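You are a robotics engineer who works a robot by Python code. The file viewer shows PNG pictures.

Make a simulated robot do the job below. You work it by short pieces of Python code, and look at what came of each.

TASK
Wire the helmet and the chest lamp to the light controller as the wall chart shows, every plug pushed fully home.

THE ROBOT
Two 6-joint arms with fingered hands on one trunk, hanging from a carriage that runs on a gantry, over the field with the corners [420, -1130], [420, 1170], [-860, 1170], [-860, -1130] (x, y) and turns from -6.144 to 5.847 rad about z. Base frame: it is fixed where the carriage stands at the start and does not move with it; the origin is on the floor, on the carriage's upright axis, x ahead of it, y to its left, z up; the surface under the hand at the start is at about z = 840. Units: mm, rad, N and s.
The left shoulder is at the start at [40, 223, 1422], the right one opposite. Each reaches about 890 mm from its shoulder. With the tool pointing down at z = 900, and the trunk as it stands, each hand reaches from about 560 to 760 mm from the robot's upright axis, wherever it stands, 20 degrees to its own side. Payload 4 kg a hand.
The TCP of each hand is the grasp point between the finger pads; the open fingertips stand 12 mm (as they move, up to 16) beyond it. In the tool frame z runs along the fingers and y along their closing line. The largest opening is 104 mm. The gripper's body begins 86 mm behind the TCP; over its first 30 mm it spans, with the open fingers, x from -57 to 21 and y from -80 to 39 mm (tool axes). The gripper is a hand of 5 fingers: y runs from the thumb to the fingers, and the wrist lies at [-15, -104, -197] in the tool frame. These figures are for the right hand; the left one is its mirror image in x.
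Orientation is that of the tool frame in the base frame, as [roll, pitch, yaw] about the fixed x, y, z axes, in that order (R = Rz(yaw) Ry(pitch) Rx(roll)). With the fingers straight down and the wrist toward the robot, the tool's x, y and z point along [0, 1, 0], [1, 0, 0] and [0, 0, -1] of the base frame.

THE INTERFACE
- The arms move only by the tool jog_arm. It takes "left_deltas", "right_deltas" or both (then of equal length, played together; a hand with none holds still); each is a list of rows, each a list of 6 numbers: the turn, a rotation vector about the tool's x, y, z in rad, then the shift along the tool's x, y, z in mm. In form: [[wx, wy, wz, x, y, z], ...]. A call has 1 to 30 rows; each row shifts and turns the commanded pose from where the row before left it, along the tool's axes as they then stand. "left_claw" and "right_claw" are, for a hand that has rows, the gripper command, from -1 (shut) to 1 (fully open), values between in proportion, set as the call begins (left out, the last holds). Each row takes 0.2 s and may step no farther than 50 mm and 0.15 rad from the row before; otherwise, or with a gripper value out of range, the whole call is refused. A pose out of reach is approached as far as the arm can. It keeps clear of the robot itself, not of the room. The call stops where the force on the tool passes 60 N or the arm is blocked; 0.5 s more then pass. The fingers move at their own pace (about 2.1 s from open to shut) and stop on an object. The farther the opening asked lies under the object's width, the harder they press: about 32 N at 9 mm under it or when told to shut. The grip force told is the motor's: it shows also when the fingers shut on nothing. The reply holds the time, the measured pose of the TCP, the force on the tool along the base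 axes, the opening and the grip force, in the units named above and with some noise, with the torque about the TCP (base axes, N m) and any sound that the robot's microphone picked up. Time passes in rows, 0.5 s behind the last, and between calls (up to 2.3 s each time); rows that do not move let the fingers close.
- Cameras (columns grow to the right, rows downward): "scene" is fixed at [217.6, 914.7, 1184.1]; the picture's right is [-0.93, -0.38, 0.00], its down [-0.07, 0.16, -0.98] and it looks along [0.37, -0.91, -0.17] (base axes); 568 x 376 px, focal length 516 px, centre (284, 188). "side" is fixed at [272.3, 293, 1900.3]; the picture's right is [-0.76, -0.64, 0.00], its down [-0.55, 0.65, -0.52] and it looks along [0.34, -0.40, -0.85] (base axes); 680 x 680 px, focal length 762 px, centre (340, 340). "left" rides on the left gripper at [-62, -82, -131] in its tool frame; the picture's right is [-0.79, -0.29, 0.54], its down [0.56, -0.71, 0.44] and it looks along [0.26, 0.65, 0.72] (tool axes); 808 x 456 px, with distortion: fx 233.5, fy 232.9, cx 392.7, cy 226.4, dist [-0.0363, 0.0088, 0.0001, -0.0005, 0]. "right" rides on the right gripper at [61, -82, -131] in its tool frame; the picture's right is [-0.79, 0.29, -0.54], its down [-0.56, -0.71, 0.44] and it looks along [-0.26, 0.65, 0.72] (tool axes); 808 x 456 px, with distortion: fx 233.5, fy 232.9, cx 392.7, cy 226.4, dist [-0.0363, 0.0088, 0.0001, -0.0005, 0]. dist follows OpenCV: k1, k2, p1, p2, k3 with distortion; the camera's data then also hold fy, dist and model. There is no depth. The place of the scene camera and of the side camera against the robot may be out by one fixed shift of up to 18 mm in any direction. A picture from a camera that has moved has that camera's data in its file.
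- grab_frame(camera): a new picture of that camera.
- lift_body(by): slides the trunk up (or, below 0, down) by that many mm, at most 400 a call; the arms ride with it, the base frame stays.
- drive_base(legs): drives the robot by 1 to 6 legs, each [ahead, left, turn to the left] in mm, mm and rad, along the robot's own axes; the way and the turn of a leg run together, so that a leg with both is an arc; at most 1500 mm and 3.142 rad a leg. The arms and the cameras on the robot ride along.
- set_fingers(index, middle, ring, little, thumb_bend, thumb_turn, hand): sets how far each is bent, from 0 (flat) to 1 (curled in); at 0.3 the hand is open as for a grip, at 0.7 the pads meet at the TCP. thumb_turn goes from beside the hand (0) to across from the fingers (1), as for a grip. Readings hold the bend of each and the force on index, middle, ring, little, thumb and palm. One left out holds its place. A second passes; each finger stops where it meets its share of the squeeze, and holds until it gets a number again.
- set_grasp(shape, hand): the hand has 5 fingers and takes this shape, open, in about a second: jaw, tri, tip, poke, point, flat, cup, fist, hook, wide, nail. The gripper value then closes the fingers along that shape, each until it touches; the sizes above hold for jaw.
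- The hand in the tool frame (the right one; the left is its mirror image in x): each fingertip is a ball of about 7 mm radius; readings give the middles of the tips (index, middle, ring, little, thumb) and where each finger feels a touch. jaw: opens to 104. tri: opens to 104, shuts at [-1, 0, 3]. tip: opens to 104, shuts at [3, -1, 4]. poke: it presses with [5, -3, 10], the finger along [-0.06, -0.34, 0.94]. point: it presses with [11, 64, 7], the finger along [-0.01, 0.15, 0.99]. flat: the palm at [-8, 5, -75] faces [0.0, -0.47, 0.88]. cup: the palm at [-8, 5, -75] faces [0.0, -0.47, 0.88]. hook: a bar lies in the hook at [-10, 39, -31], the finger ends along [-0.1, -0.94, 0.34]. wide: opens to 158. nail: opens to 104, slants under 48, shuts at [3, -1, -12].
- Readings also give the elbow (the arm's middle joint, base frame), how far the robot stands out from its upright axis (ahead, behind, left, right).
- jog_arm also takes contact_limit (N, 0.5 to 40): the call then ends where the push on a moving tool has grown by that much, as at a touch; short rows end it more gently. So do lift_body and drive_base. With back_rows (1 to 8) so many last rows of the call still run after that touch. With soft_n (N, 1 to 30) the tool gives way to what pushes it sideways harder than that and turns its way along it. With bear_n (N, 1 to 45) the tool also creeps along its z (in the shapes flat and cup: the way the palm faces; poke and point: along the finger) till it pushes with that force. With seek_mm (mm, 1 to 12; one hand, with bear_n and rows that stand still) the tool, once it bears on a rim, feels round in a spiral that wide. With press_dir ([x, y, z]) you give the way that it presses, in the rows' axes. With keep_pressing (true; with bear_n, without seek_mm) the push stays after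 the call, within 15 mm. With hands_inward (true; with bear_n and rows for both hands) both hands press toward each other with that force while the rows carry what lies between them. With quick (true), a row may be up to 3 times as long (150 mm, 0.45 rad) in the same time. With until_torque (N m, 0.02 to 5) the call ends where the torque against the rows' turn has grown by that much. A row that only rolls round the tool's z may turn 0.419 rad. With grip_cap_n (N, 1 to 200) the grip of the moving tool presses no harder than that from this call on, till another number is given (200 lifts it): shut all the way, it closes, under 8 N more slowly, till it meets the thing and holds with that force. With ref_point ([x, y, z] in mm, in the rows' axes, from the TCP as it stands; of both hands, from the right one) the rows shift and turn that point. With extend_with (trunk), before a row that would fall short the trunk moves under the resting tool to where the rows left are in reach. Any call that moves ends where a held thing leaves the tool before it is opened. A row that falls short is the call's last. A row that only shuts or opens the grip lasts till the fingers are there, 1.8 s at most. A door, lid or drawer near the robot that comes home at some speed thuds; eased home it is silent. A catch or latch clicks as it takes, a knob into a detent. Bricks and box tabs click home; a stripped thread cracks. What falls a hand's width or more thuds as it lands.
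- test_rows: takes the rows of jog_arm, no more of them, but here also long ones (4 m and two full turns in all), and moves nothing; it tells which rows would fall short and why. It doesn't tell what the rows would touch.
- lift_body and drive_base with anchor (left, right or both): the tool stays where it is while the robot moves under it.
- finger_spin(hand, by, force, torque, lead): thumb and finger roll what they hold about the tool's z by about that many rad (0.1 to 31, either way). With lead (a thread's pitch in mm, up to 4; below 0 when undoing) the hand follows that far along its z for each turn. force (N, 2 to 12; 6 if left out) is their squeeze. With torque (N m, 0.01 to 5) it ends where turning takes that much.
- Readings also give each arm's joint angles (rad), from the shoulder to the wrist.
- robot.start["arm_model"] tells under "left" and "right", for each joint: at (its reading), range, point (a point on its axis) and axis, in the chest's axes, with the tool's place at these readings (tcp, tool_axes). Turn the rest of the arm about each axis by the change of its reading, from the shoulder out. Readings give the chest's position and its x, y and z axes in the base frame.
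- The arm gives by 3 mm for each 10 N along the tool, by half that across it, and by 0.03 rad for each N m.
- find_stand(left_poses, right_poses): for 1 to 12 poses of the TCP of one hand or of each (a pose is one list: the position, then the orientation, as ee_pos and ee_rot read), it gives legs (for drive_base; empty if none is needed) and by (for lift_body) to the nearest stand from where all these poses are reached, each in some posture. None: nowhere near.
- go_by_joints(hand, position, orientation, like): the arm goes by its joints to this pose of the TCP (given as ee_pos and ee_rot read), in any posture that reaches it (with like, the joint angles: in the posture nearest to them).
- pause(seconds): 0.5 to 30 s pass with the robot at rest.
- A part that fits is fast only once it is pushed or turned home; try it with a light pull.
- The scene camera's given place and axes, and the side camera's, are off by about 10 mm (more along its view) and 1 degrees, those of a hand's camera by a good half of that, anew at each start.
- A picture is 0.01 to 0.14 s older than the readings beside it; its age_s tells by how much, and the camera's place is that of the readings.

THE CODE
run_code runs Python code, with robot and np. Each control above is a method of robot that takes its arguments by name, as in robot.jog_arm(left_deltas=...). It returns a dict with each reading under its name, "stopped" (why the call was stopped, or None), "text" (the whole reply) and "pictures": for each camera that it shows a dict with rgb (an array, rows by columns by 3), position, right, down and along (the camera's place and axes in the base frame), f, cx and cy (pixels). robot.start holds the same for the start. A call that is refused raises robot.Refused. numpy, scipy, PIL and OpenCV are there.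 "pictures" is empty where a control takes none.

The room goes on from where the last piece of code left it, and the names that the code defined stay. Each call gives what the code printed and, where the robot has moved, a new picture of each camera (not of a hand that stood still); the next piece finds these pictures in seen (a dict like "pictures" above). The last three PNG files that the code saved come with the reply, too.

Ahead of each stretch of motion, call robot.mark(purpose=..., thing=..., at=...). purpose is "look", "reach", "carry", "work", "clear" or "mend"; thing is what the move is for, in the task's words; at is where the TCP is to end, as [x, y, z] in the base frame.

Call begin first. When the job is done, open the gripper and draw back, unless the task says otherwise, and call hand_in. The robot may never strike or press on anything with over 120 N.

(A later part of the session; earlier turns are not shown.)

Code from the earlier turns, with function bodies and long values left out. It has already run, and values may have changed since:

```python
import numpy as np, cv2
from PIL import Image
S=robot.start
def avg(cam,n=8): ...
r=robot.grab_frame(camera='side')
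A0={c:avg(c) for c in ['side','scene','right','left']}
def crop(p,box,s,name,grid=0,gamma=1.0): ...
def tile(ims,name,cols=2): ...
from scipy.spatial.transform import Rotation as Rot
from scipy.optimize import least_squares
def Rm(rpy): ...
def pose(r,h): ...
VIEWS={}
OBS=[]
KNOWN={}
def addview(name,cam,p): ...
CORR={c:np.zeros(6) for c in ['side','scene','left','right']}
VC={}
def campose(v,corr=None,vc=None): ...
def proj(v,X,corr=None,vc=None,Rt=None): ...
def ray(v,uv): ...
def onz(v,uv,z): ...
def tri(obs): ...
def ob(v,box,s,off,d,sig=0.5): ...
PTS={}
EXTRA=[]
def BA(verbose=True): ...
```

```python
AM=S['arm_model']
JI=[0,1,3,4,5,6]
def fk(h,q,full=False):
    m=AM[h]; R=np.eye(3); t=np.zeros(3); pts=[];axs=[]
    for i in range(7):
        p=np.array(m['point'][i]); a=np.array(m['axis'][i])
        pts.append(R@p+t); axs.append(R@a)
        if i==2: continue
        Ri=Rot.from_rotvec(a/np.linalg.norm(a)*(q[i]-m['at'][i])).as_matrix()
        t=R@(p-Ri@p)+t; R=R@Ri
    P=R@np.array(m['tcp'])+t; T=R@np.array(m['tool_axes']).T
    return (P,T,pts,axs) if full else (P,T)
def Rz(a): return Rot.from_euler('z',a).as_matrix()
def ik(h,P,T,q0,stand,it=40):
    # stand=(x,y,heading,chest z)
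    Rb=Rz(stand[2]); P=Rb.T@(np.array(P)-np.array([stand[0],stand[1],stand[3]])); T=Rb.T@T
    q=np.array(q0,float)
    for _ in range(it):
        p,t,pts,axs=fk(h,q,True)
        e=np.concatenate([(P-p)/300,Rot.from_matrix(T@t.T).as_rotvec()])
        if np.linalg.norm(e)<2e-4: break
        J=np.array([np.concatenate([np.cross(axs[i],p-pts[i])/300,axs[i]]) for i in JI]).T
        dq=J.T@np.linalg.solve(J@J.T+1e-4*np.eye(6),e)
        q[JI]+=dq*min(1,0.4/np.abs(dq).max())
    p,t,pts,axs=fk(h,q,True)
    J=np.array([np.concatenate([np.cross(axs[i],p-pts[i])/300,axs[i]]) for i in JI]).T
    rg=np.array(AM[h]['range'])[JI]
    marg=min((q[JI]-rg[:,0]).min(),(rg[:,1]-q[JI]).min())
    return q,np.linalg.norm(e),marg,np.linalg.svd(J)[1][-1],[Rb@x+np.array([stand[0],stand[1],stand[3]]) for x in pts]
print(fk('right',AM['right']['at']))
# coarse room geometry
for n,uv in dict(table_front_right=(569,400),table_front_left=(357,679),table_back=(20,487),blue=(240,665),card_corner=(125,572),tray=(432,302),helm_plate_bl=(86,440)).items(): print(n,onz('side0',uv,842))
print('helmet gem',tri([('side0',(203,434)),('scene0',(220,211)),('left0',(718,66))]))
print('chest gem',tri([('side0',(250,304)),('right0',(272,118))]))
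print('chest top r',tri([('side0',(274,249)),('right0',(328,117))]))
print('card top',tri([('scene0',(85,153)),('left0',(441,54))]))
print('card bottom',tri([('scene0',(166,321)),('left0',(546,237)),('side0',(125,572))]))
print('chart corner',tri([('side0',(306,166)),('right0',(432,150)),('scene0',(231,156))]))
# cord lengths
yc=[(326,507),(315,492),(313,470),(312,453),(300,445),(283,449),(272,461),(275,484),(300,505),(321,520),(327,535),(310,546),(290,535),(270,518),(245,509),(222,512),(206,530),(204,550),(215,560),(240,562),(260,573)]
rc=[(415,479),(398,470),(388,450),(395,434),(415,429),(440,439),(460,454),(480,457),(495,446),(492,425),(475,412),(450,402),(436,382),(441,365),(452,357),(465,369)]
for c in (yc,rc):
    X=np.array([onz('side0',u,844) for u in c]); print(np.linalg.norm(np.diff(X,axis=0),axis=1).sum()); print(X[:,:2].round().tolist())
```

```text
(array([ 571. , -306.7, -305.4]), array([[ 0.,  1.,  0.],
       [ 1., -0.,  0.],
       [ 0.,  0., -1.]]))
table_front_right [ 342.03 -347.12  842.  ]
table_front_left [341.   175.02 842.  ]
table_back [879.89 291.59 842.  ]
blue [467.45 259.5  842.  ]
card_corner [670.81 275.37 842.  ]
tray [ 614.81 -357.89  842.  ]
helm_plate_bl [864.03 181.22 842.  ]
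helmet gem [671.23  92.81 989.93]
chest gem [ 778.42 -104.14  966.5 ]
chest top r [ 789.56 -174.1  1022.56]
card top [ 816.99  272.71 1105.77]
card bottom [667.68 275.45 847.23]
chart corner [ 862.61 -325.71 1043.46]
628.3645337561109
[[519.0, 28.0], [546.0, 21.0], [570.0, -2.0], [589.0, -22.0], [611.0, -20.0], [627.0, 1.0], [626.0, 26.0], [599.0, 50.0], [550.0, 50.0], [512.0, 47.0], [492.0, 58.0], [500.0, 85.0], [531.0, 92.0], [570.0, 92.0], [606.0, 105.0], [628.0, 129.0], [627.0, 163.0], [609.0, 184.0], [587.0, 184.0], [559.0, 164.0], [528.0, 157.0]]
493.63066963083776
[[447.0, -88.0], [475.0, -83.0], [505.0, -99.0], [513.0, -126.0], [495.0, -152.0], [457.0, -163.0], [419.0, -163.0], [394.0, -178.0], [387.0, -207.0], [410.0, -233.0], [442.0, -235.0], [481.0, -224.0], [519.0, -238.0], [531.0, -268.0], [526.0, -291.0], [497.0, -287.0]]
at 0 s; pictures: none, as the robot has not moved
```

```python
def unit(v): v=np.array(v,float); return v/np.linalg.norm(v)
Z=np.array([0,0,1.])
def gripR(h,d,y,a):
    d=unit(d); y=unit(y-d*(np.dot(y,d))); e=np.cross(y,d); s=1 if h=='right' else -1
    x=s*np.cos(a)*d+np.sin(a)*e; z=np.sin(a)*d-s*np.cos(a)*e
    return np.array([x,y,z]).T
def flatR(h,d,a):
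    s=1 if h=='right' else -1
    return gripR(h,d,s*np.cross(d,Z),a)
def vertR(h,yaw,a):
    s=1 if h=='right' else -1
    u=np.array([np.cos(yaw),np.sin(yaw),0]); return gripR(h,-Z,s*np.cross(Z,u),a)
def interp(p0,R0,p1,R1,n):
    w=Rot.from_matrix(R0.T@R1).as_rotvec()
    return [(p0+(p1-p0)*k/n,R0@Rot.from_rotvec(w*k/n).as_matrix()) for k in range(1,n+1)]
def checkpath(h,q,wps,stand,n=4):
    mm=9;sv=9;qs=[]
    for (p0,R0),(p1,R1) in zip(wps[:-1],wps[1:]):
        for p,R in interp(np.array(p0,float),R0,np.array(p1,float),R1,n):
            q,e,m,s,pts=ik(h,p,R,q,stand,15)
            if e>2e-3: return -9,0,qs
            mm=min(mm,m);sv=min(sv,s)
        qs.append(q.copy())
    return mm,sv,qs
a=np.radians(30)
dA=unit([-.98,-.2,0]);dB=unit([-.995,.09,0]);dC=unit([-.97,-.25,0]);dD=unit([-.998,.06,0])
print(flatR('right',dA,a)); print(vertR('right',0,a))
def homepose(h,st):
    p,T=fk(h,AM[h]['at']); Rb=Rz(st[2]); return Rb@p+np.array([st[0],st[1],st[3]]),Rb@T
import time,itertools
t0=time.time(); res=[]
for st in itertools.product([-200,-100,0],[-200,0,200],[0,0.4],[1422,1540]):
    w=[homepose('right',st),([424,-93,950],flatR('right',dA,a)),([424,-93,850],flatR('right',dA,a))]
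    m1,s1,q1=checkpath('right',AM['right']['at'],w,st)
    out=[]
    if m1>-9:
      for yaw in [0,0.5,1.0]:
        m2,s2,q2=checkpath('right',q1[-1],[w[-1],([571,-145,950],vertR('right',yaw,a)),([571,-145,890],vertR('right',yaw,a))],st)
        out.append((round(m2,2),round(s2,2)))
    print(st,round(m1,2),round(s1,2),out,q1[-1] if m1>-9 else '')
print(time.time()-t0)
```

```text
[[-0.85 -0.2  -0.49]
 [-0.17  0.98 -0.1 ]
 [ 0.5   0.   -0.87]]
[[-0.5   0.    0.87]
 [ 0.    1.   -0.  ]
 [-0.87  0.   -0.5 ]]
(-200, -200, 0, 1422) -9 0 [] 
(-200, -200, 0, 1540) -9 0 [] 
(-200, -200, 0.4, 1422) -9 0 [] 
(-200, -200, 0.4, 1540) -9 0 [] 
(-200, 0, 0, 1422) -9 0 [] 
(-200, 0, 0, 1540) -9 0 [] 
(-200, 0, 0.4, 1422) -9 0 [] 
(-200, 0, 0.4, 1540) -9 0 [] 
(-200, 200, 0, 1422) -9 0 [] 
(-200, 200, 0, 1540) -9 0 [] 
(-200, 200, 0.4, 1422) -9 0 [] 
(-200, 200, 0.4, 1540) -9 0 [] 
(-100, -200, 0, 1422) -9 0 [] 
(-100, -200, 0, 1540) -9 0 [] 
(-100, -200, 0.4, 1422) -9 0 [] 
(-100, -200, 0.4, 1540) -9 0 [] 
(-100, 0, 0, 1422) -9 0 [] 
(-100, 0, 0, 1540) -9 0 [] 
(-100, 0, 0.4, 1422) -9 0 [] 
(-100, 0, 0.4, 1540) -9 0 [] 
(-100, 200, 0, 1422) -9 0 [] 
(-100, 200, 0, 1540) -9 0 [] 
(-100, 200, 0.4, 1422) -9 0 [] 
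(-100, 200, 0.4, 1540) -9 0 [] 
(0, -200, 0, 1422) -9 0 [] 
(0, -200, 0, 1540) -9 0 [] 
(0, -200, 0.4, 1422) 0.04 0.23 [(np.float64(0.15), np.float64(0.27)), (np.float64(0.26), np.float64(0.3)), (np.float64(0.19), np.float64(0.28))] [ 0.48 -0.14  0.    0.92  0.64 -1.67 -1.13]
(0, -200, 0.4, 1540) -9 0 [] 
(0, 0, 0, 1422) -0.15 0.08 [(np.float64(0.23), np.float64(0.3)), (np.float64(0.19), np.float64(0.28)), (-9, 0)] [ 0.71 -0.16  0.    0.49  0.5  -1.73 -1.51]
(0, 0, 0, 1540) -9 0 [] 
(0, 0, 0.4, 1422) 0.0 0.32 [(np.float64(0.39), np.float64(0.17)), (np.float64(0.31), np.float64(0.24)), (np.float64(-0.02), np.float64(0.22))] [ 0.22  0.23  0.    1.29  0.97 -1.85 -1.17]
(0, 0, 0.4, 1540) -9 0 [] 
(0, 200, 0, 1422) -9 0 [] 
(0, 200, 0, 1540) -9 0 [] 
(0, 200, 0.4, 1422) 0.16 0.23 [(np.float64(-0.43), np.float64(0.07)), (np.float64(-0.17), np.float64(0.18)), (-9, 0)] [ 0.13  0.61  0.    1.12  1.26 -1.83 -1.45]
(0, 200, 0.4, 1540) -9 0 [] 
2.260592460632324
at 0 s; pictures: none, as the robot has not moved
```

```python
def rod(a,th):
    K=np.array([[0,-a[2],a[1]],[a[2],0,-a[0]],[-a[1],a[0],0]]); return np.eye(3)+np.sin(th)*K+(1-np.cos(th))*K@K
_M={h:dict(p=np.array(AM[h]['point']),a=np.array([unit(x) if np.any(x) else x for x in np.array(AM[h]['axis'])]),at=np.array(AM[h]['at']),tcp=np.array(AM[h]['tcp']),T=np.array(AM[h]['tool_axes']).T,rg=np.array(AM[h]['range'])) for h in AM}
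def fkb(h,Q):
    m=_M[h]; N=len(Q); R=np.tile(np.eye(3),(N,1,1)); t=np.zeros((N,3)); pts=[];axs=[]
    for i in JI:
        p=m['p'][i];a=m['a'][i]
        pts.append(R@p+t);axs.append(R@a)
        Ri=Rot.from_rotvec(np.outer(Q[:,i]-m['at'][i],a)).as_matrix()
        t=np.einsum('nij,nj->ni',R,p-Ri@p)+t; R=R@Ri
    return R@m['tcp']+t,R@m['T'],np.stack(pts,1),np.stack(axs,1)
def ikb(h,P,T,Q,ST,it=8):
    Rb=Rot.from_euler('z',ST[:,2:3]).as_matrix(); o=ST[:,[0,1,3]]
    Pl=np.einsum('nji,nj->ni',Rb,P-o); Tl=np.transpose(Rb,(0,2,1))@T; Q=Q.copy()
    for k in range(it+1):
        p,t,pts,axs=fkb(h,Q)
        e=np.concatenate([(Pl-p)/300,Rot.from_matrix(Tl@np.transpose(t,(0,2,1))).as_rotvec()],1)
        J=np.transpose(np.concatenate([np.cross(axs,p[:,None]-pts)/300,axs],2),(0,2,1))
        if k==it: break
        dq=np.einsum('nji,nj->ni',J,np.linalg.solve(J@np.transpose(J,(0,2,1))+2e-4*np.eye(6),e[...,None])[...,0])
        Q[:,JI]+=dq*np.minimum(1,0.4/(np.abs(dq).max(1)+1e-9))[:,None]
    rg=_M[h]['rg'][JI]; mg=np.minimum(Q[:,JI]-rg[:,0],rg[:,1]-Q[:,JI]).min(1)
    W=np.einsum('nij,nkj->nki',Rb,pts)+o[:,None]
    return Q,np.linalg.norm(e,axis=1),mg,np.linalg.svd(J,compute_uv=False)[:,-1],W
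def scan(h,wps,ST,n=5):
    N=len(ST); Q=np.tile(_M[h]['at'],(N,1))
    Rb=Rot.from_euler('z',ST[:,2:3]).as_matrix(); p0,T0=fk(h,AM[h]['at'])
    P0=Rb@p0+ST[:,[0,1,3]]; T0=Rb@T0; ok=np.ones(N,bool); mm=np.full(N,9.);sv=np.full(N,9.); Qs=[]
    for j,(p1,R1) in enumerate(wps):
        w=Rot.from_matrix(np.transpose(T0,(0,2,1))@R1).as_rotvec()
        for k in range(1,n+1):
            Q,e,m,s,W=ikb(h,P0+(np.array(p1)-P0)*k/n,T0@Rot.from_rotvec(w*k/n).as_matrix(),Q,ST,5)
            if j>0 or k==n: ok&=e<3e-3; mm=np.minimum(mm,m); sv=np.minimum(sv,s)
        P0=np.tile(np.array(p1,float),(N,1)); T0=np.tile(R1,(N,1,1)); Qs.append(Q.copy())
    mm[~ok]=-9
    return mm,sv,Qs
def rep(ST,mm,sv,Qs=None,k=6):
    sc=np.minimum(mm,sv*2); 
    for i in np.argsort(-sc)[:k]: print(ST[i],round(mm[i],2),round(sv[i],2),*([q[i] for q in Qs] if Qs else []))
ST=np.array(list(itertools.product([-100,0,100,200],range(-600,601,150),[-1.2,-0.8,-0.4,0,0.4,0.8,1.2],[1340,1422,1500])),float)
def yawd(d,ang): return Rz(ang)@d
X=np.array([1.,0,0])
def wpV(h,c,d,hole,yaw,a): return [(c,flatR(h,d,a)),(np.array(c)+[0,0,70],flatR(h,d,a)),(np.array(hole)+[0,0,70],vertR(h,yaw,a)),(np.array(hole)+[0,0,17],vertR(h,yaw,a))]
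def wpH(h,c,d,so,a):
    s=1 if h=='right' else -1
    return [(c,flatR(h,d,a)),(np.array(c)+[0,0,70],flatR(h,d,a)),((np.array(c)+so)/2+[-30,0,90],flatR(h,[0,s,0],a)),(np.array(so)+[-60,0,30],flatR(h,X,a)),(np.array(so)+[-15,0,0],flatR(h,X,a))]
cA=[424,-93,850];cB=[494,30,850];cC=[472.5,-291,850];cD=[501.5,159,850]
t0=time.time(); RES={}
for nm,h,w in [('A',"right",wpV('right',cA,dA,PTS['h2'],0.3,a)),('B','right',wpV('right',cB,dB,PTS['h4'],0.3,a)),('C','right',wpH('right',cC,dC,PTS['Cs'],a)),('D','right',wpH('right',cD,dD,PTS['Hs'],a)),('Dl','left',wpH('left',cD,dD,PTS['Hs'],a))]:
    print(nm); RES[nm]=scan(h,w,ST); rep(ST,RES[nm][0],RES[nm][1],[RES[nm][2][0],RES[nm][2][-1]])
print(time.time()-t0)
```

```text
A
[   0.  -450.     1.2 1340. ] 0.47 0.22 [ 0.24  0.37  0.    1.48  1.11 -1.41 -0.43] [-0.22  0.26  0.    1.76 -0.27 -0.44 -0.66]
[-100.  -450.     1.2 1340. ] 0.48 0.2 [ 0.48  0.48  0.    1.05  1.22 -1.45 -0.68] [-0.11  0.48  0.    1.56 -0.03 -0.34 -0.68]
[   0.  -300.     0.8 1422. ] 0.31 0.23 [ 0.31  0.09  0.    1.2   0.89 -1.55 -0.86] [-0.17  0.11  0.    1.68  0.61 -0.4  -1.78]
[ 100.  -450.     1.2 1340. ] 0.3 0.21 [ 0.1   0.16  0.    1.72  0.89 -1.45 -0.32] [-0.31 -0.06  0.    1.9  -0.4  -0.46 -0.86]
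[-100.  -150.     0.8 1340. ] 0.31 0.12 [ 0.21  0.55  0.    1.42  1.35 -1.68 -0.79] [-0.39  0.77  0.    1.82  0.91 -0.2  -1.45]
[ 100.  -300.     0.8 1500. ] 0.24 0.13 [ 0.17 -0.06  0.    1.14  0.77 -1.37 -0.97] [-0.29 -0.04  0.    1.59  0.9  -0.25 -2.26]
B
[   0.  -300.     0.8 1340. ] 0.37 0.26 [ 0.6   0.02  0.    1.02  0.79 -1.39 -0.56] [-0.38  0.34  0.    2.01  0.47 -0.46 -1.41]
[ 100.  -450.     1.2 1340. ] 0.29 0.15 [ 0.42  0.12  0.    1.27  0.76 -1.21 -0.22] [-0.51  0.06  0.    2.   -0.49 -0.38 -0.65]
[   0.  -450.     1.2 1340. ] 0.45 0.12 [ 0.65  0.28  0.    0.87  0.96 -1.18 -0.45] [-0.44  0.43  0.    1.82 -0.51 -0.34 -0.24]
[   0.     0.     0.4 1422. ] 0.23 0.15 [ 0.47  0.08  0.    0.96  0.87 -1.58 -1.  ] [-0.27  0.76  0.    1.52  2.06 -0.62 -2.77]
[ 100.  -300.     0.8 1422. ] 0.22 0.21 [ 0.39 -0.12  0.    1.08  0.68 -1.24 -0.62] [-0.51  0.06  0.    1.94  0.64 -0.33 -1.87]
[   0.  -150.     0.4 1340. ] 0.2 0.25 [ 0.62 -0.17  0.    0.96  0.67 -1.58 -0.79] [-0.2   0.39  0.    1.94  1.07 -0.73 -1.99]
C
[ 100.     0.     0.4 1500. ] 0.22 0.17 [ 0.14  0.49  0.    0.89  1.1  -1.72 -1.67] [ 0.36 -0.1   0.    0.66 -1.03 -1.14  2.7 ]
[ 100.     0.     0.4 1422. ] 0.2 0.14 [-0.08  0.65  0.    1.37  1.34 -1.79 -1.37] [ 0.26 -0.13  0.    1.07 -0.96 -1.32  2.42]
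[ 200.  -150.     0.8 1500. ] 0.14 0.12 [-0.59  0.52  0.    1.63  1.38 -1.21 -1.21] [ 0.09 -0.15  0.    1.03 -0.94 -1.47  2.86]
[ 100.  -150.     0.8 1500. ] 0.14 0.11 [-0.34  0.61  0.    1.37  1.49 -1.34 -1.29] [ 0.34 -0.02  0.    0.71 -0.82 -1.37  2.86]
[ 200.     0.     0.4 1500. ] 0.13 0.16 [-0.26  0.53  0.    1.35  1.23 -1.62 -1.51] [ 0.04 -0.2   0.    1.06 -1.1  -1.21  2.63]
[ 100.  -300.     0.8 1340. ] 0.03 0.16 [-0.29  0.63  0.    2.    1.39 -1.46 -0.62] [ 0.6  -0.2   0.    0.8  -0.92 -1.71  2.69]
D
[ 100.   300.     0.4 1500. ] 0.33 0.25 [ 0.13  0.33  0.    1.09  1.11 -1.54 -1.23] [-0.08 -0.02  0.    1.23 -0.91 -1.16  2.54]
[   0.   150.     0.8 1422. ] 0.32 0.2 [-0.02  0.59  0.    1.38  1.43 -1.33 -0.82] [ 0.03  0.14  0.    1.37 -0.65 -1.59  2.59]
[ 100.   300.     0.4 1422. ] 0.3 0.25 [-0.01  0.42  0.    1.5   1.22 -1.63 -0.97] [-0.13 -0.04  0.    1.55 -0.86 -1.33  2.32]
[-100.     0.     0.8 1340. ] 0.25 0.21 [ 0.57  0.39  0.    0.96  1.13 -1.53 -0.77] [ 0.59  0.05  0.    0.85 -0.75 -1.61  2.56]
[   0.   150.     0.8 1500. ] 0.24 0.19 [ 0.17  0.47  0.    0.93  1.35 -1.31 -1.12] [ 0.1   0.11  0.    1.03 -0.69 -1.37  2.76]
[ 100.   150.     0.8 1422. ] 0.24 0.23 [-0.3   0.55  0.    1.74  1.34 -1.2  -0.67] [-0.18 -0.03  0.    1.6  -0.82 -1.62  2.59]
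Dl
[   0.   150.    -0.8 1422. ] 0.29 0.24 [ 0.02  0.6   0.    1.32  1.43 -1.43 -0.93] [ 0.27 -0.03  0.    1.08 -0.81 -1.58  2.65]
[-100.   150.    -0.8 1340. ] 0.23 0.16 [ 0.31  0.69  0.    1.11  1.46 -1.63 -0.94] [ 0.5   0.1   0.    1.   -0.71 -1.63  2.5 ]
[ 100.   150.    -0.8 1500. ] 0.13 0.24 [-0.14  0.43  0.    1.35  1.3  -1.3  -1.02] [ 0.12 -0.17  0.    1.   -0.94 -1.47  2.87]
[ 100.  -150.    -0.4 1500. ] 0.31 0.07 [ 0.3   0.53  0.    0.57  1.15 -1.63 -1.73] [-0.12  0.05  0.    1.27 -0.84 -1.14  2.52]
[   0.     0.    -0.4 1422. ] 0.13 0.17 [ 0.45  0.38  0.    0.86  1.05 -1.76 -1.32] [ 0.28 -0.15  0.    1.05 -0.98 -1.33  2.44]
[-100.   300.    -1.2 1422. ] 0.12 0.09 [ 0.14  0.79  0.    0.85  1.7  -1.3  -1.05] [ 0.59  0.29  0.    0.51 -0.49 -1.49  2.88]
10.722732782363892
at 0 s; pictures: none, as the robot has not moved
```

```python
ST=np.array(list(itertools.product([-50,0,50,100,150],range(-400,301,70),[0.3,0.45,0.6,0.75,0.9,1.05],[1340,1380,1422,1470])),float)
t0=time.time(); RES={}
for nm,h,w in [('A0',"right",wpV('right',cA,dA,PTS['h2'],0.0,a)),('A5',"right",wpV('right',cA,dA,PTS['h2'],0.5,a)),('B0','right',wpV('right',cB,dB,PTS['h4'],0.0,a)),('B5','right',wpV('right',cB,dB,PTS['h4'],0.5,a)),('C','right',wpH('right',cC,dC,PTS['Cs'],a)),('D','right',wpH('right',cD,dD,PTS['Hs'],a))]:
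    RES[nm]=scan(h,w,ST,4)
for combo in [('A0','B0'),('A5','B5'),('C',),('D',),('C','D'),('A5','B5','D'),('A5','B5','C'),('A5','B5','C','D'),('A0','B0','C','D')]:
    print(combo); rep(ST,np.min([RES[k][0] for k in combo],0),np.min([RES[k][1] for k in combo],0),None,4)
print(time.time()-t0)
```

```text
('A0', 'B0')
[   0.   -400.      1.05 1340.  ] 0.37 0.19
[   0.   -330.      1.05 1340.  ] 0.32 0.14
[ -50.   -330.      1.05 1340.  ] 0.43 0.14
[ -50.  -330.     0.9 1340. ] 0.27 0.13
('A5', 'B5')
[  50.   -400.      1.05 1380.  ] 0.41 0.24
[   0.   -400.      1.05 1340.  ] 0.37 0.22
[ 100.   -400.      1.05 1422.  ] 0.35 0.2
[ 100.   -400.      1.05 1380.  ] 0.33 0.27
('C',)
[   0.  -120.     0.6 1380. ] 0.27 0.16
[  50.   -190.      0.75 1422.  ] 0.27 0.14
[  50.  -120.     0.6 1422. ] 0.25 0.19
[   0.  -120.     0.6 1422. ] 0.25 0.12
('D',)
[   0.   230.     0.6 1422. ] 0.45 0.25
[   0.   230.     0.6 1470. ] 0.43 0.2
[ -50.     90.      0.75 1422.  ] 0.39 0.22
[ -50.    160.      0.75 1422.  ] 0.38 0.23
('C', 'D')
[   0.   -50.     0.6 1422. ] -0.01 0.04
[   0.     20.      0.45 1422.  ] -0.03 0.09
[  50.     20.      0.45 1470.  ] -0.06 0.11
[ -50.     20.      0.45 1340.  ] -0.08 0.13
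('A5', 'B5', 'D')
[ -50.     20.      0.45 1340.  ] -0.02 0.14
[ -50.     90.      0.45 1380.  ] -0.03 0.13
[   0.   160.     0.3 1340. ] -0.03 0.17
[   0.     20.      0.45 1422.  ] -0.03 0.09
('A5', 'B5', 'C')
[  50.  -330.     0.9 1340. ] 0.2 0.12
[   0.  -120.     0.6 1422. ] 0.18 0.12
[ 100.  -260.     0.9 1422. ] 0.2 0.08
[  50.   -260.      0.75 1380.  ] 0.17 0.17
('A5', 'B5', 'C', 'D')
[   0.     20.      0.45 1422.  ] -0.03 0.09
[ -50.     20.      0.45 1340.  ] -0.08 0.13
[  50.    90.     0.3 1422. ] -0.14 0.07
[  50.     20.      0.45 1470.  ] -0.16 0.11
('A0', 'B0', 'C', 'D')
[   0.     20.      0.45 1422.  ] -0.03 0.02
[ -50.     20.      0.45 1340.  ] -0.08 0.07
[   0.    20.     0.3 1380. ] -0.2 0.04
[   0.    -50.      0.45 1340.  ] -0.21 0.14
14.984190940856934
at 0 s; pictures: none, as the robot has not moved
```

```python
ST=np.array(list(itertools.product([-20,0,20,40,60],range(-240,-79,30),[0.55,0.6,0.65,0.7,0.75,0.8],[1400,1422])),float)
RES={}
for nm,h,w in [('A5',"right",wpV('right',cA,dA,PTS['h2'],0.4,a)),('B5','right',wpV('right',cB,dB,PTS['h4'],0.4,a)),('C','right',wpH('right',cC,dC,PTS['Cs'],a))]:
    RES[nm]=scan(h,w,ST,4)
mm=np.min([RES[k][0] for k in RES],0); sv=np.min([RES[k][1] for k in RES],0); rep(ST,mm,sv,None,8)
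i=np.argmax(np.minimum(mm,2*sv)-9*(ST[:,3]!=1422))
print(ST[i])
for k in RES:
    print(k,RES[k][0][i],RES[k][1][i])
    for q in RES[k][2]: 
        W=fkb('right',q[i:i+1])[2][0]@Rz(ST[i,2]).T+ST[i,[0,1,3]]
        print('  ',q[i],W[2].round(),W[4].round())
```

```text
[  60.  -240.     0.8 1400. ] 0.24 0.14
[  60.   -210.      0.75 1400.  ] 0.23 0.12
[  40.  -240.     0.8 1400. ] 0.23 0.13
[  40.   -210.      0.75 1400.  ] 0.24 0.11
[  20.   -210.      0.75 1400.  ] 0.25 0.1
[  60.  -210.     0.7 1422. ] 0.2 0.13
[  60.   -240.      0.75 1400.  ] 0.2 0.17
[  60.   -210.      0.75 1422.  ] 0.23 0.1
[  60.  -210.     0.7 1422. ]
A5 0.21408082478970547 0.21022945755020297
   [ 0.06  0.06  0.    1.53  0.87 -1.65 -0.85] [ 287. -338. 1081.] [ 554. -173. 1013.]
   [ 0.04  0.08  0.    1.79  0.92 -1.79 -0.67] [ 285. -349. 1080.] [ 554. -173. 1083.]
   [-0.42  0.24  0.    2.04  0.79 -0.54 -1.86] [ 204. -489. 1105.] [ 461. -305. 1053.]
   [-0.39  0.23  0.    1.88  0.98 -0.47 -2.09] [ 209. -477. 1100.] [ 461. -305. 1000.]
B5 0.3573041540239194 0.1284494037537311
   [ 0.35 -0.04  0.    1.15  0.77 -1.36 -0.7 ] [ 339. -251. 1110.] [ 596.  -84. 1013.]
   [ 0.31 -0.04  0.    1.43  0.74 -1.54 -0.54] [ 327. -257. 1104.] [ 596.  -84. 1083.]
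   [-0.6   0.51  0.    2.07  0.96 -0.32 -1.82] [ 233. -576. 1156.] [ 461. -374. 1053.]
   [-0.53  0.46  0.    1.91  1.28 -0.32 -2.19] [ 235. -555. 1141.] [ 461. -374. 1000.]
C 0.2033666208636551 0.18361608456344378
   [-0.16  0.57  0.    1.57  1.37 -1.56 -1.02] [ 343. -507. 1132.] [ 607. -364. 1013.]
   [-0.24  0.75  0.    1.81  1.53 -1.51 -0.83] [ 362. -555. 1171.] [ 607. -364. 1083.]
   [-0.42  0.26  0.    2.1   0.01 -0.88  1.08] [ 208. -491. 1106.] [ 467. -309. 1119.]
   [ 0.43 -0.19  0.    0.91 -0.96 -1.58  2.65] [ 322. -196. 1128.] [ 558.   -0. 1075.]
   [ 0.61 -0.12  0.    0.52 -0.9  -1.43  2.8 ] [ 377. -181. 1160.] [ 603.   -0. 1045.]
at 0 s; pictures: none, as the robot has not moved
```

```python
LOG=[]
def show(r,h='right'):
    global LAST
    LAST=r; LOG.append(r['text'])
    print('stopped:',r['stopped'],'t',r['time_s'])
    for k in r:
        if k.startswith(h+'_') or k in('robot x, y, heading','chest position') or (not k.startswith(('left_','right_')) and k not in S and k!='pictures'): print(' ',k,r[k])
def leg(cur,tgt):
    w=tgt[2]-cur[2]; d=Rz(-cur[2]-w/2)@np.array([tgt[0]-cur[0],tgt[1]-cur[1],0])
    k=1 if abs(w)<1e-6 else (w/2)/np.sin(w/2)
    return [float(d[0]*k),float(d[1]*k),float(w)]
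robot.mark(purpose='reach',thing='barrel plug of the red chest lamp lead',at=[424,-93,850])
r=robot.set_grasp(shape='tip',hand='right'); show(r)
r=robot.drive_base(legs=[leg(r['robot x, y, heading'],(50,-190,0.7))]); show(r)
print(r['text'])
```

```text
stopped: None t 0.9
  right_ee_pos [570.9, -307.1, 1118.1]
  right_ee_rot [-3.139, 0.0, 1.569]
  right_wrist_force [0.1, 0.0, 0.7]
  right_wrist_torque [0.01, 0.01, -0.02]
  right_finger_gap 99.1
  right_finger_force 0.1
  right_shape tip
  right_bend [0.32, 0.9, 0.94, 0.92, 0.3, 0.98]
  right_finger forces [0.0, 0.0, 0.1, 0.0, 0.0, 0.0]
  right_fingertips [[10.8, 57.2, 2.9], [-10.1, -4.0, -42.2], [-25.8, -7.2, -52.7], [-41.9, -11.2, -55.7], [0.0, -58.5, 2.3]]
  right_joint angles [0.449, 0.127, 0.0, 1.859, 0.124, -1.66, 0.037]
  right_elbow [214.3, -265.5, 1127.7]
  robot x, y, heading [-3.4, 1.1, -0.001]
  chest position [-0.1, 0.6, 1422.4]
stopped: None t 3.2
  right_ee_pos [687.4, -58.8, 1116.8]
  right_ee_rot [-3.141, 0.0, 2.268]
  right_wrist_force [-0.3, 0.8, 0.9]
  right_wrist_torque [0.01, 0.01, -0.01]
  right_finger_gap 104.0
  right_finger_force 0.0
  right_shape tip
  right_bend [0.3, 0.93, 0.95, 0.96, 0.3, 0.98]
  right_finger forces [0.1, 0.1, 0.1, 0.0, 0.0, 0.0]
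  right_fingertips [[11.4, 58.1, 3.3], [-10.2, -3.7, -46.9], [-24.9, -7.3, -54.8], [-41.9, -9.6, -62.3], [-0.4, -60.2, 2.6]]
  right_joint angles [0.45, 0.127, 0.0, 1.859, 0.124, -1.66, 0.037]
  right_elbow [390.4, -257.5, 1128.8]
  robot x, y, heading [54.0, -190.3, 0.696]
  chest position [53.1, -190.8, 1422.2]
time_s: 3.2
left_ee_pos: [235.6, 514.8, 1116.3]
left_ee_rot: [-3.141, 0.002, 2.268]
left_wrist_force: [1.0, -0.6, 0.4]
left_wrist_torque: [-0.03, 0.0, 0.01]
left_finger_gap: 103.8
left_finger_force: 0.0
left_shape: jaw
left_bend: [0.3, 0.3, 0.3, 0.3, 0.3, 0.98]
left_finger forces: [0.0, 0.0, 0.1, 0.0, 0.0, 0.0]
left_fingertips: [[-10.8, 57.7, 2.5], [9.6, 59.3, 3.7], [30.9, 58.8, 0.4], [54.7, 54.8, -17.3], [-0.1, -59.1, 1.4]]
left_joint angles: [0.494, 0.464, 0.0, 1.669, 0.461, -1.504, 0.044]
left_elbow: [-25.0, 237.3, 1165.2]
right_ee_pos: [687.4, -58.8, 1116.8]
right_ee_rot: [-3.141, 0.0, 2.268]
right_wrist_force: [-0.3, 0.8, 0.9]
right_wrist_torque: [0.01, 0.01, -0.01]
right_finger_gap: 104.0
right_finger_force: 0.0
right_shape: tip
right_bend: [0.3, 0.93, 0.95, 0.96, 0.3, 0.98]
right_finger forces: [0.1, 0.1, 0.1, 0.0, 0.0, 0.0]
right_fingertips: [[11.4, 58.1, 3.3], [-10.2, -3.7, -46.9], [-24.9, -7.3, -54.8], [-41.9, -9.6, -62.3], [-0.4, -60.2, 2.6]]
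right_joint angles: [0.45, 0.127, 0.0, 1.859, 0.124, -1.66, 0.037]
right_elbow: [390.4, -257.5, 1128.8]
trunk travel left (down, up): [-675.0, 125.0]
robot x, y, heading: [54.0, -190.3, 0.696]
stands out: [668.0, 94.0, 487.0, 369.0]
chest position: [53.1, -190.8, 1422.2]
chest axes: [[0.7666, 0.6421, 0.0], [-0.6421, 0.7666, 0.0002], [0.0001, -0.0001, 1.0]]
at 3 s; pictures: scene, right, left, side
```

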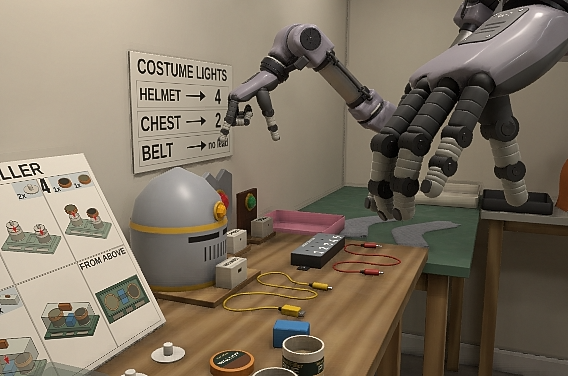

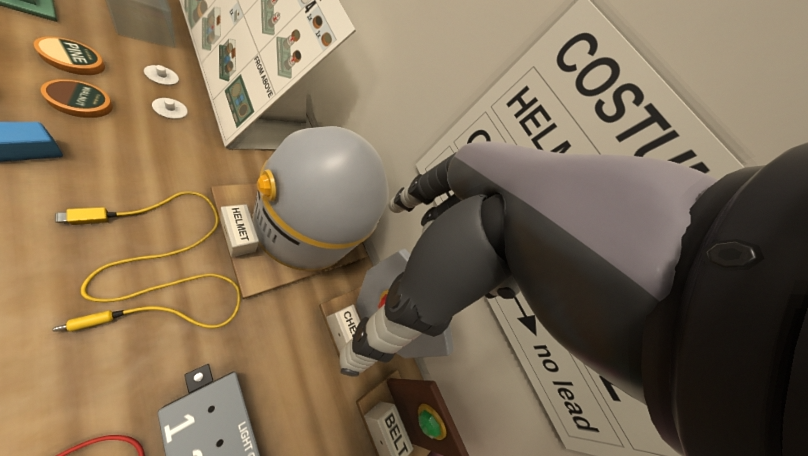

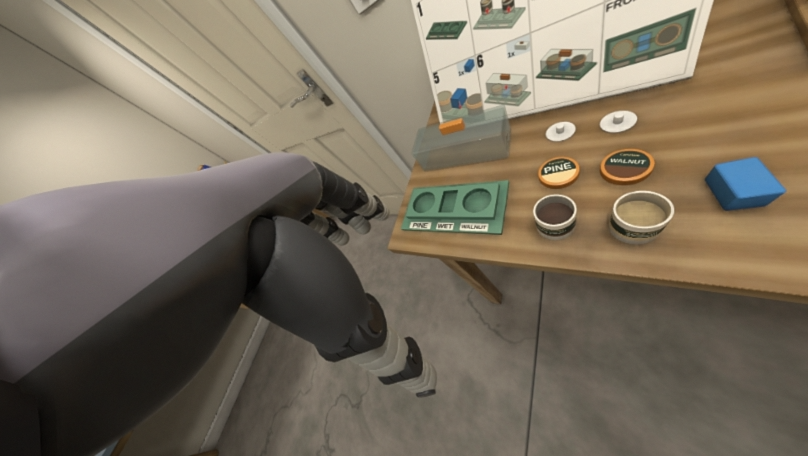

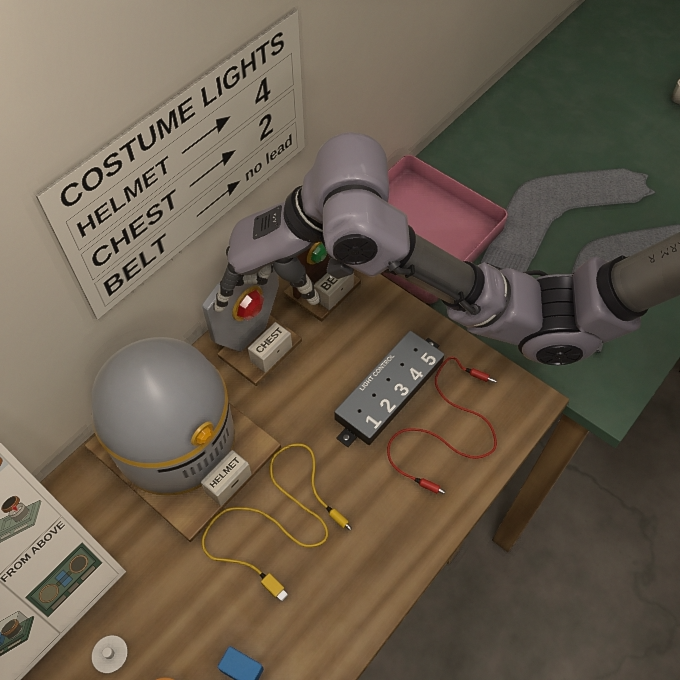

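```python
def avg(cam,n=6):
    fr=[];ps=[]
    for i in range(n):
        p=robot.grab_frame(camera=cam)['pictures'][cam]
        fr.append(np.asarray(p['rgb']).astype(np.float32)); ps.append(p)
    q=dict(p); q['rgb']=np.mean(fr,0)
    for k in ['position','right','down','along']: q[k]=np.mean([p[k] for p in ps],0)
    q['sd']=np.std([p['position'] for p in ps],0)
    return q
POSE={}; READ={}
def snap(tag,cams=('right','side','scene'),n=6):
    for c in cams:
        q=avg(c,n); addview(c+str(tag),c,q)
    POSE[tag]=pose(LAST,'right'); READ[tag]={k:v for k,v in LAST.items() if k!='pictures'}
    p,R=POSE[tag]
    for i,nm in enumerate('imrlt'): KNOWN['right'+str(tag)+nm]=p+R@np.array(LAST['right_fingertips'][i])
def vcrop(v,box,s,name=None,grid=10,marks=None,gamma=1.0):
    a=crop(VIEWS[v],box,s,None,grid,gamma)
    for k,Xp in (marks or {}).items():
        u=(proj(v,np.array(Xp,float))-np.array(box[:2]))*s
        if np.all(np.abs(u)<5000):
            cv2.circle(a,(int(u[0]),int(u[1])),2,(0,255,0),-1); cv2.putText(a,k,(int(u[0])+5,int(u[1])-5),0,0.4,(0,255,0),1)
    if name: Image.fromarray(a).save(name)
    return a
snap(1)
print(avg('right')['sd'])
p,R=POSE[1]; V=VIEWS['right1']; print(R.T@(V['t']-p),(R.T@V['R']).T)
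p,R=pose(S,'right'); V=VIEWS['right0']; print(R.T@(V['t']-p),(R.T@V['R']).T)
vcrop('right1',(40,170,280,345),5,'a.png',20,PTS)
vcrop('right1',(140,290,440,456),4,'b.png',20,{**PTS,**KNOWN})
tile([vcrop('side1',(200,230,350,330),6,None,20,KNOWN),vcrop('scene1',(200,70,350,170),6,None,20,KNOWN)],'c.png',1)
```

```text
[0. 0. 0.]
[  60.29  -82.5  -131.65] [[-0.79  0.29 -0.54]
 [-0.56 -0.71  0.44]
 [-0.26  0.65  0.72]]
[  62.45  -81.95 -129.79] [[-0.79  0.29 -0.54]
 [-0.56 -0.7   0.44]
 [-0.26  0.65  0.72]]
at 3 s; pictures: a.png, b.png, c.png
```

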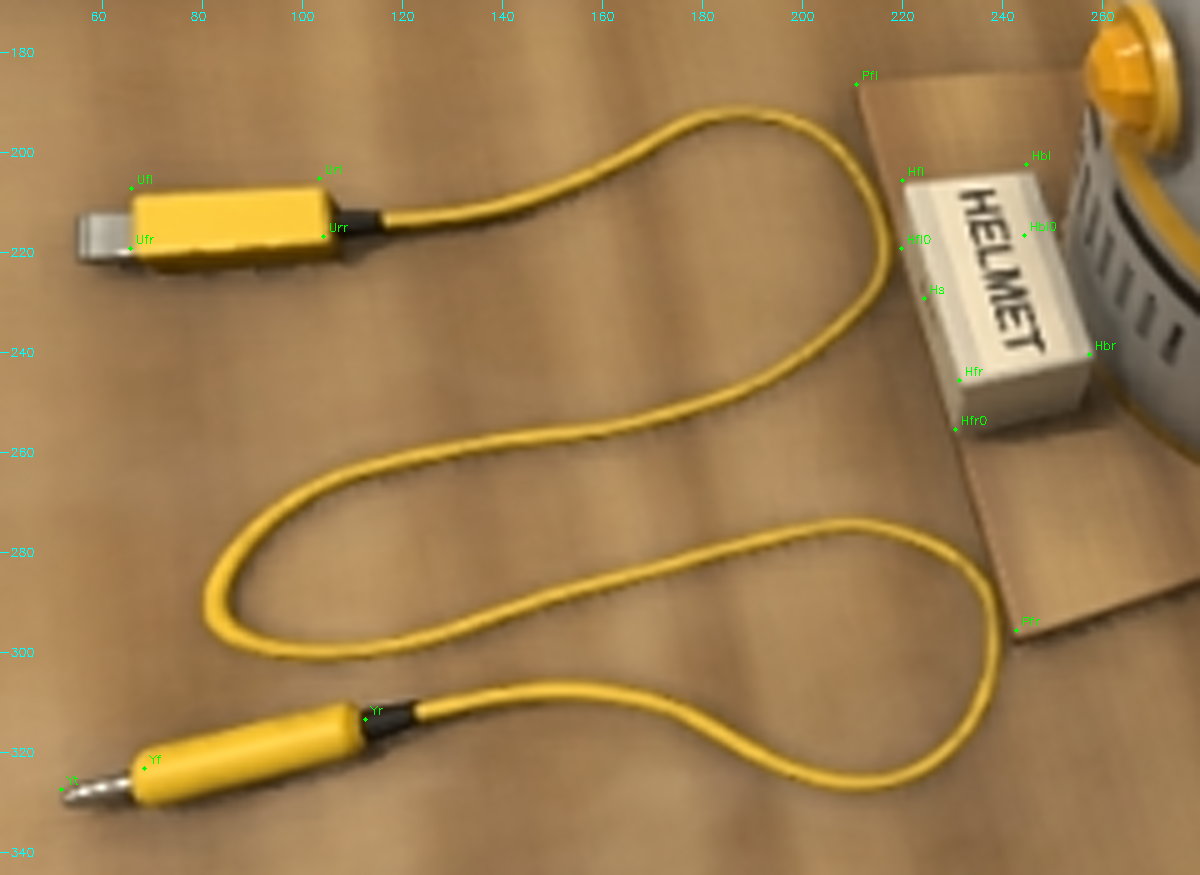

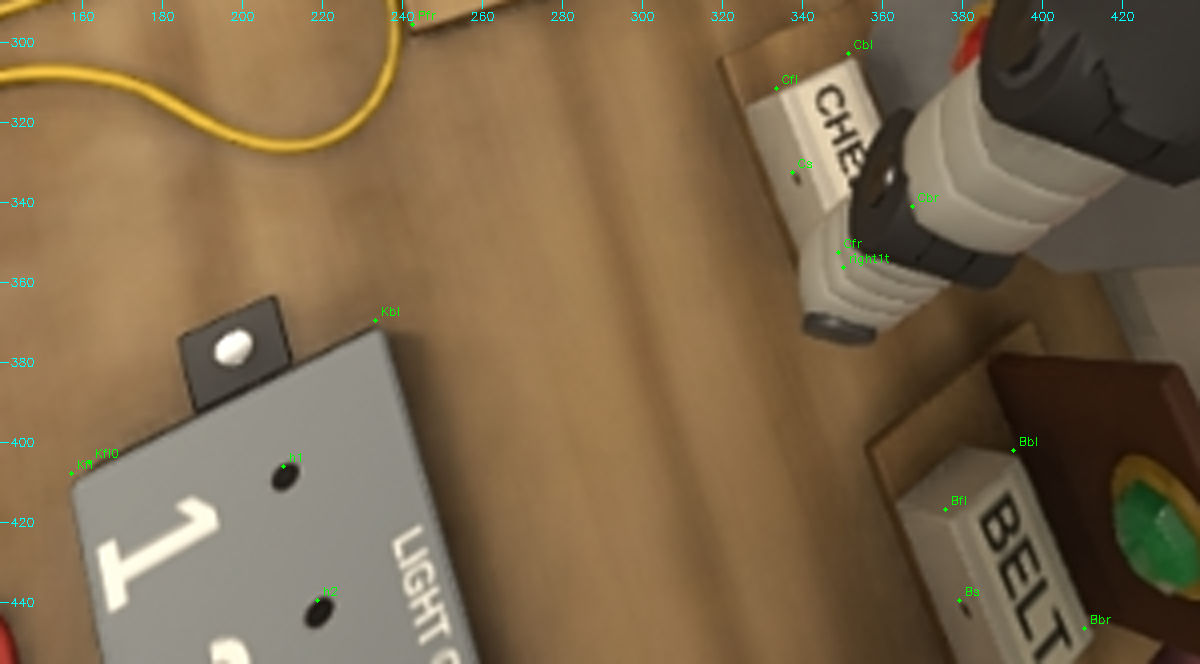

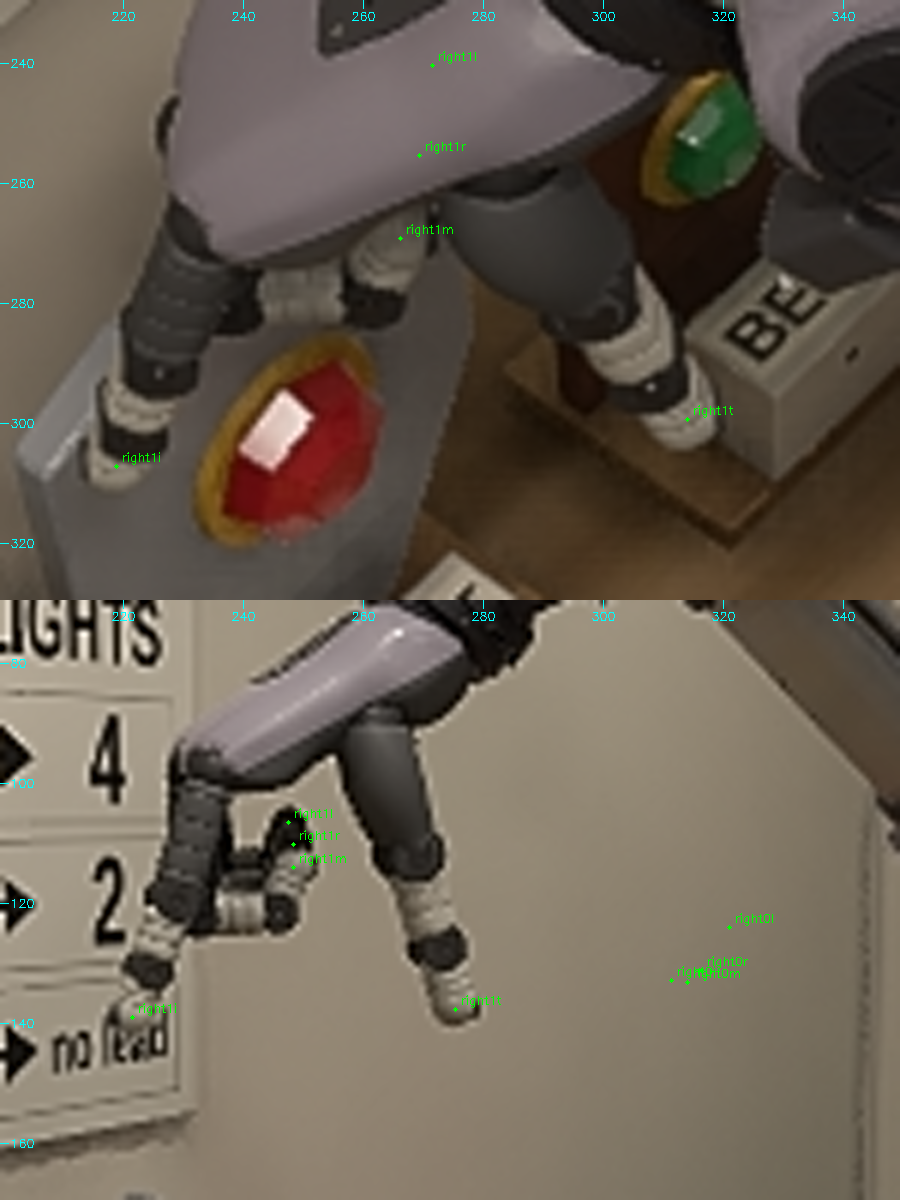

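```python
ob('right1',(40,170),5,(0,0),dict(Ufl=(132,195),Url=(325,187),Urr=(328,243),Ufr=(134,255),Pfl=(858,86),Hfl=(902,182),Hbl=(1033,172),Hbr=(1094,359),Hfr=(960,388),Hfr0=(958,435),Pfr=(1017,637),Yr=(358,723),Yf=(138,778),Yt=(63,797)),0.6)
ob('right1',(140,290),4,(0,0),dict(Kbl=(381,329),Kfl=(72,483),Cfl=(778,92),Cbl=(855,59),Bfl=(953,517),Bbl=(1020,456),Bbr=(1093,636)),0.6)
ob('right1',(140,290),4,(0,0),dict(h1=(285.5,477),h2=(319,612),Cs=(797,179),Bs=(966,610)),0.3)
ob('side1',(200,230),6,(0,0),dict(right1i=(115,462),right1t=(685,420)),1.0)
ob('scene1',(200,70),6,(0,600),dict(right1i=(134,1004),right1t=(457,1000)),1.0)
import inspect
SV=np.array([.003]*3+[1.0]*3)
def BA(verbose=True):
    cnt={}
    for o in OBS: cnt[o[1]]=cnt.get(o[1],0)+1
    names=sorted(k for k in cnt if k not in KNOWN and cnt[k]>=2)
    for k in names:
        if k not in PTS: PTS[k]=tri([(v,uv) for v,kk,uv,_ in OBS if kk==k])
    cams=list(CORR); hv=[v for v in VIEWS if VIEWS[v]['cam'] in('left','right') and any(o[0]==v for o in OBS)]
    obs=[o for o in OBS if o[1] in KNOWN or o[1] in names]
    byv={}
    for o in obs: byv.setdefault(o[0],[]).append(o)
    byv={v:([o[1] for o in L],np.array([o[2] for o in L]),np.array([o[3] for o in L])[:,None]) for v,L in byv.items()}
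    x0=np.concatenate([CORR[c] for c in cams]+[VC.get(v,np.zeros(6)) for v in hv]+[PTS[k] for k in names])
    def un(x):
        corr={c:x[6*i:6*i+6] for i,c in enumerate(cams)}; n=6*len(cams)
        vc={v:x[n+6*i:n+6*i+6] for i,v in enumerate(hv)}; n+=6*len(hv)
        return corr,vc,{k:x[n+3*i:n+3*i+3] for i,k in enumerate(names)}
    def f(x):
        corr,vc,pts=un(x); r=[]
        for v,(ks,uv,sg) in byv.items():
            r.append(((proj(v,np.array([KNOWN[k] if k in KNOWN else pts[k] for k in ks]),corr,vc)-uv)/sg).ravel())
        for c in cams: r.append(corr[c]/(np.array([.012]*3+[10,10,14]) if c in('side','scene') else np.array([.007]*3+[4,4,6])))
        for v in hv: r.append(vc[v]/SV)
        for e in EXTRA: r.append(np.atleast_1d(e(pts)))
        return np.concatenate(r)
    sol=least_squares(f,x0,loss='soft_l1',f_scale=2,x_scale='jac',max_nfev=25)
    corr,vc,pts=un(sol.x); CORR.update(corr); VC.update(vc); PTS.update(pts)
    if verbose:
        for c in cams: print(c,np.degrees(CORR[c][:3]),CORR[c][3:])
        for v in hv: print(' ',v,np.degrees(VC[v][:3]),VC[v][3:])
        for v,k,uv,s in obs:
            e=proj(v,KNOWN[k] if k in KNOWN else PTS[k])-uv
            if np.linalg.norm(e)>2.5*s: print('res',v,k,e)
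        print('cost',sol.cost,len(obs))
BA()
for k in ['Rr','Rf','Rt','Yr','Yf','Yt','Jr','Jf','Jt','h2','h4','Cs','Hs','Kfl0']: print(k,PTS[k])

def rows_from(p0,R0,poses):
    rows=[]
    for p,R in poses:
        rows.append([*map(float,Rot.from_matrix(R0.T@R).as_rotvec()),*map(float,R0.T@(p-p0))]); p0,R0=p,R
    return rows
from scipy.interpolate import PchipInterpolator
from scipy.spatial.transform import RotationSpline
def smooth(wps,step=28,astep=0.11,ease=True):
    # flowing path through waypoints [(p,R),...]
    P=np.array([w[0] for w in wps],float); Rs=Rot.from_matrix([w[1] for w in wps])
    L=[max(np.linalg.norm(P[i+1]-P[i])/step,(Rs[i].inv()*Rs[i+1]).magnitude()/astep,0.3) for i in range(len(P)-1)]
    s=np.r_[0,np.cumsum(L)]
    fp=PchipInterpolator(s,P)
    from scipy.spatial.transform import Slerp
    fr=Slerp(s,Rs)
    n=int(np.ceil(s[-1]))+(2 if ease else 0)
    w=np.ones(n)
    if ease and n>=4: w[0]=w[-1]=0.35; w[1]=w[-2]=0.75
    u=np.clip(np.cumsum(w)/w.sum()*s[-1],0,s[-1])
    return [(fp(x),fr(x).as_matrix()) for x in u]
c=(PTS['Rr']+PTS['Rf'])/2; dA=unit((PTS['Rt']-PTS['Rr'])*[1,1,0]); print(c,dA)
RA=flatR('right',dA,a)
p0,R0=pose(LAST,'right')
path=smooth([(p0,R0),(c+[0,0,60]-RA[:,2]*10,RA)])
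rows=rows_from(p0,R0,path); print(len(rows)); print(robot.test_rows(right_deltas=rows)['text'])
```

```text
side [-0.11  0.24 -0.05] [-2.26 -0.7  -2.29]
scene [ 0.75  0.15 -0.66] [ 7.49 -0.73 -6.  ]
left [-0.22 -0.2  -0.07] [ 3.83 -1.3   5.51]
right [0.03 0.03 0.02] [3.29 6.84 3.25]
  right0 [-0.07  0.07 -0.04] [ 0.59  0.37 -0.25]
  left0 [-0.04 -0.04 -0.01] [ 0.22 -0.08  0.14]
  right1 [ 0.07 -0.06  0.04] [-0.38 -0.04  0.34]
cost 38.34245907219146 153
Rr [437.97 -90.1  847.1 ]
Rf [410.28 -96.09 847.85]
Rt [400.4  -98.06 848.  ]
Yr [508.22  28.96 847.24]
Yf [478.9   30.72 847.91]
Yt [469.95  31.12 847.72]
Jr [ 486.87 -288.12  846.82]
Jf [ 459.03 -295.36  847.3 ]
Jt [ 446.32 -297.82  847.92]
h2 [ 571.29 -145.73  869.79]
h4 [ 571.55 -215.51  869.68]
Cs [ 730.52 -105.59  879.36]
Hs [630.52  93.56 879.92]
Kfl0 [531.96 -87.35 842.37]
[424.13 -93.1  847.47] [-0.98 -0.21  0.  ]
14
every row is in reach
right fingertips at the last pose, as now bent (base frame): [[407.0, -37.0, 919.0], [462.0, -89.0, 952.0], [480.0, -89.0, 950.0], [498.0, -88.0, 949.0], [441.0, -151.0, 914.0]]
at 3 s; pictures: scene, side
```

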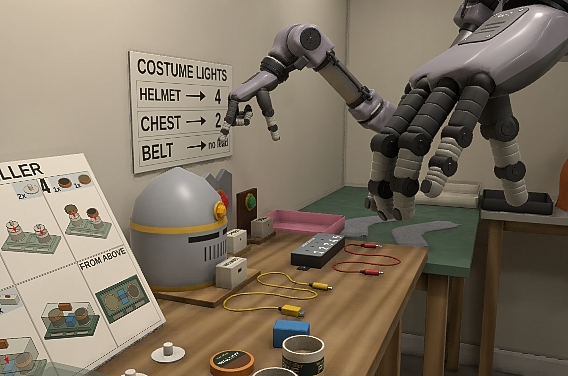

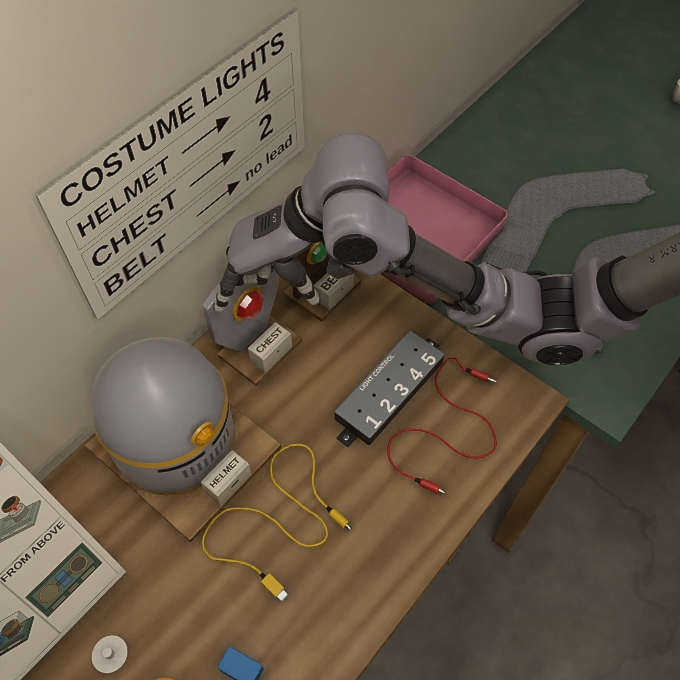

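```python
def claw(gap): return float(np.clip(-1+2*gap/104,-1,1))
CMD=[p0,R0]
def jog(path,**kw):
    global CMD
    rows=rows_from(CMD[0],CMD[1],path)
    r=robot.jog_arm(right_deltas=rows,**kw); show(r)
    pm,Rm_=pose(r,'right')
    print('  err vs goal',pm-path[-1][0],Rot.from_matrix(Rm_@path[-1][1].T).as_rotvec()*1000,'mrad')
    CMD=[np.array(path[-1][0],float),path[-1][1]] if not r['stopped'] else [pm,Rm_]
    return r
def tips(r=None):
    r=r or LAST; p,R=pose(r,'right'); return np.array([p+R@np.array(t) for t in r['right_fingertips']])
robot.mark(purpose='reach',thing='barrel plug of the red chest lamp lead',at=[424,-93,850])
r=jog(path,right_claw=claw(30))
print(tips())
snap(2)
vcrop('right2',(0,0,808,456),1.6,'a.png',50,{k:PTS[k] for k in PTS if k[0] in 'RYJhKHC'})
```

```text
stopped: None t 6.4
  right_ee_pos [429.4, -92.3, 915.6]
  right_ee_rot [-3.138, -0.524, -2.935]
  right_wrist_force [-0.4, 0.1, 0.5]
  right_wrist_torque [-0.04, -0.03, 0.04]
  right_finger_gap 25.7
  right_finger_force 0.0
  right_shape tip
  right_bend [0.59, 0.93, 0.95, 0.96, 0.6, 1.0]
  right_finger forces [0.0, 0.0, 0.1, 0.0, 0.0, 0.0]
  right_fingertips [[7.1, 20.9, 5.0], [-10.2, -3.7, -46.9], [-24.9, -7.3, -54.8], [-41.9, -9.6, -62.3], [0.2, -22.9, 3.5]]
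  right_joint angles [0.033, 0.145, 0.0, 1.772, 0.972, -1.78, -0.681]
  right_elbow [291.3, -349.0, 1083.0]
  right joints allow a turn about the tool's z of [1.047, -0.524]
  robot x, y, heading [54.0, -190.5, 0.698]
  chest position [53.2, -191.1, 1422.2]
  err vs goal [ 0.38 -0.24 -0.53] [-3.13 -0.25 -0.43] mrad
[[ 416.61  -73.64  914.76]
 [ 461.74  -89.13  951.11]
 [ 478.81  -89.2   950.61]
 [ 497.36  -87.64  948.61]
 [ 432.26 -115.11  912.74]]
at 6 s; pictures: scene, right, side, a.png
```

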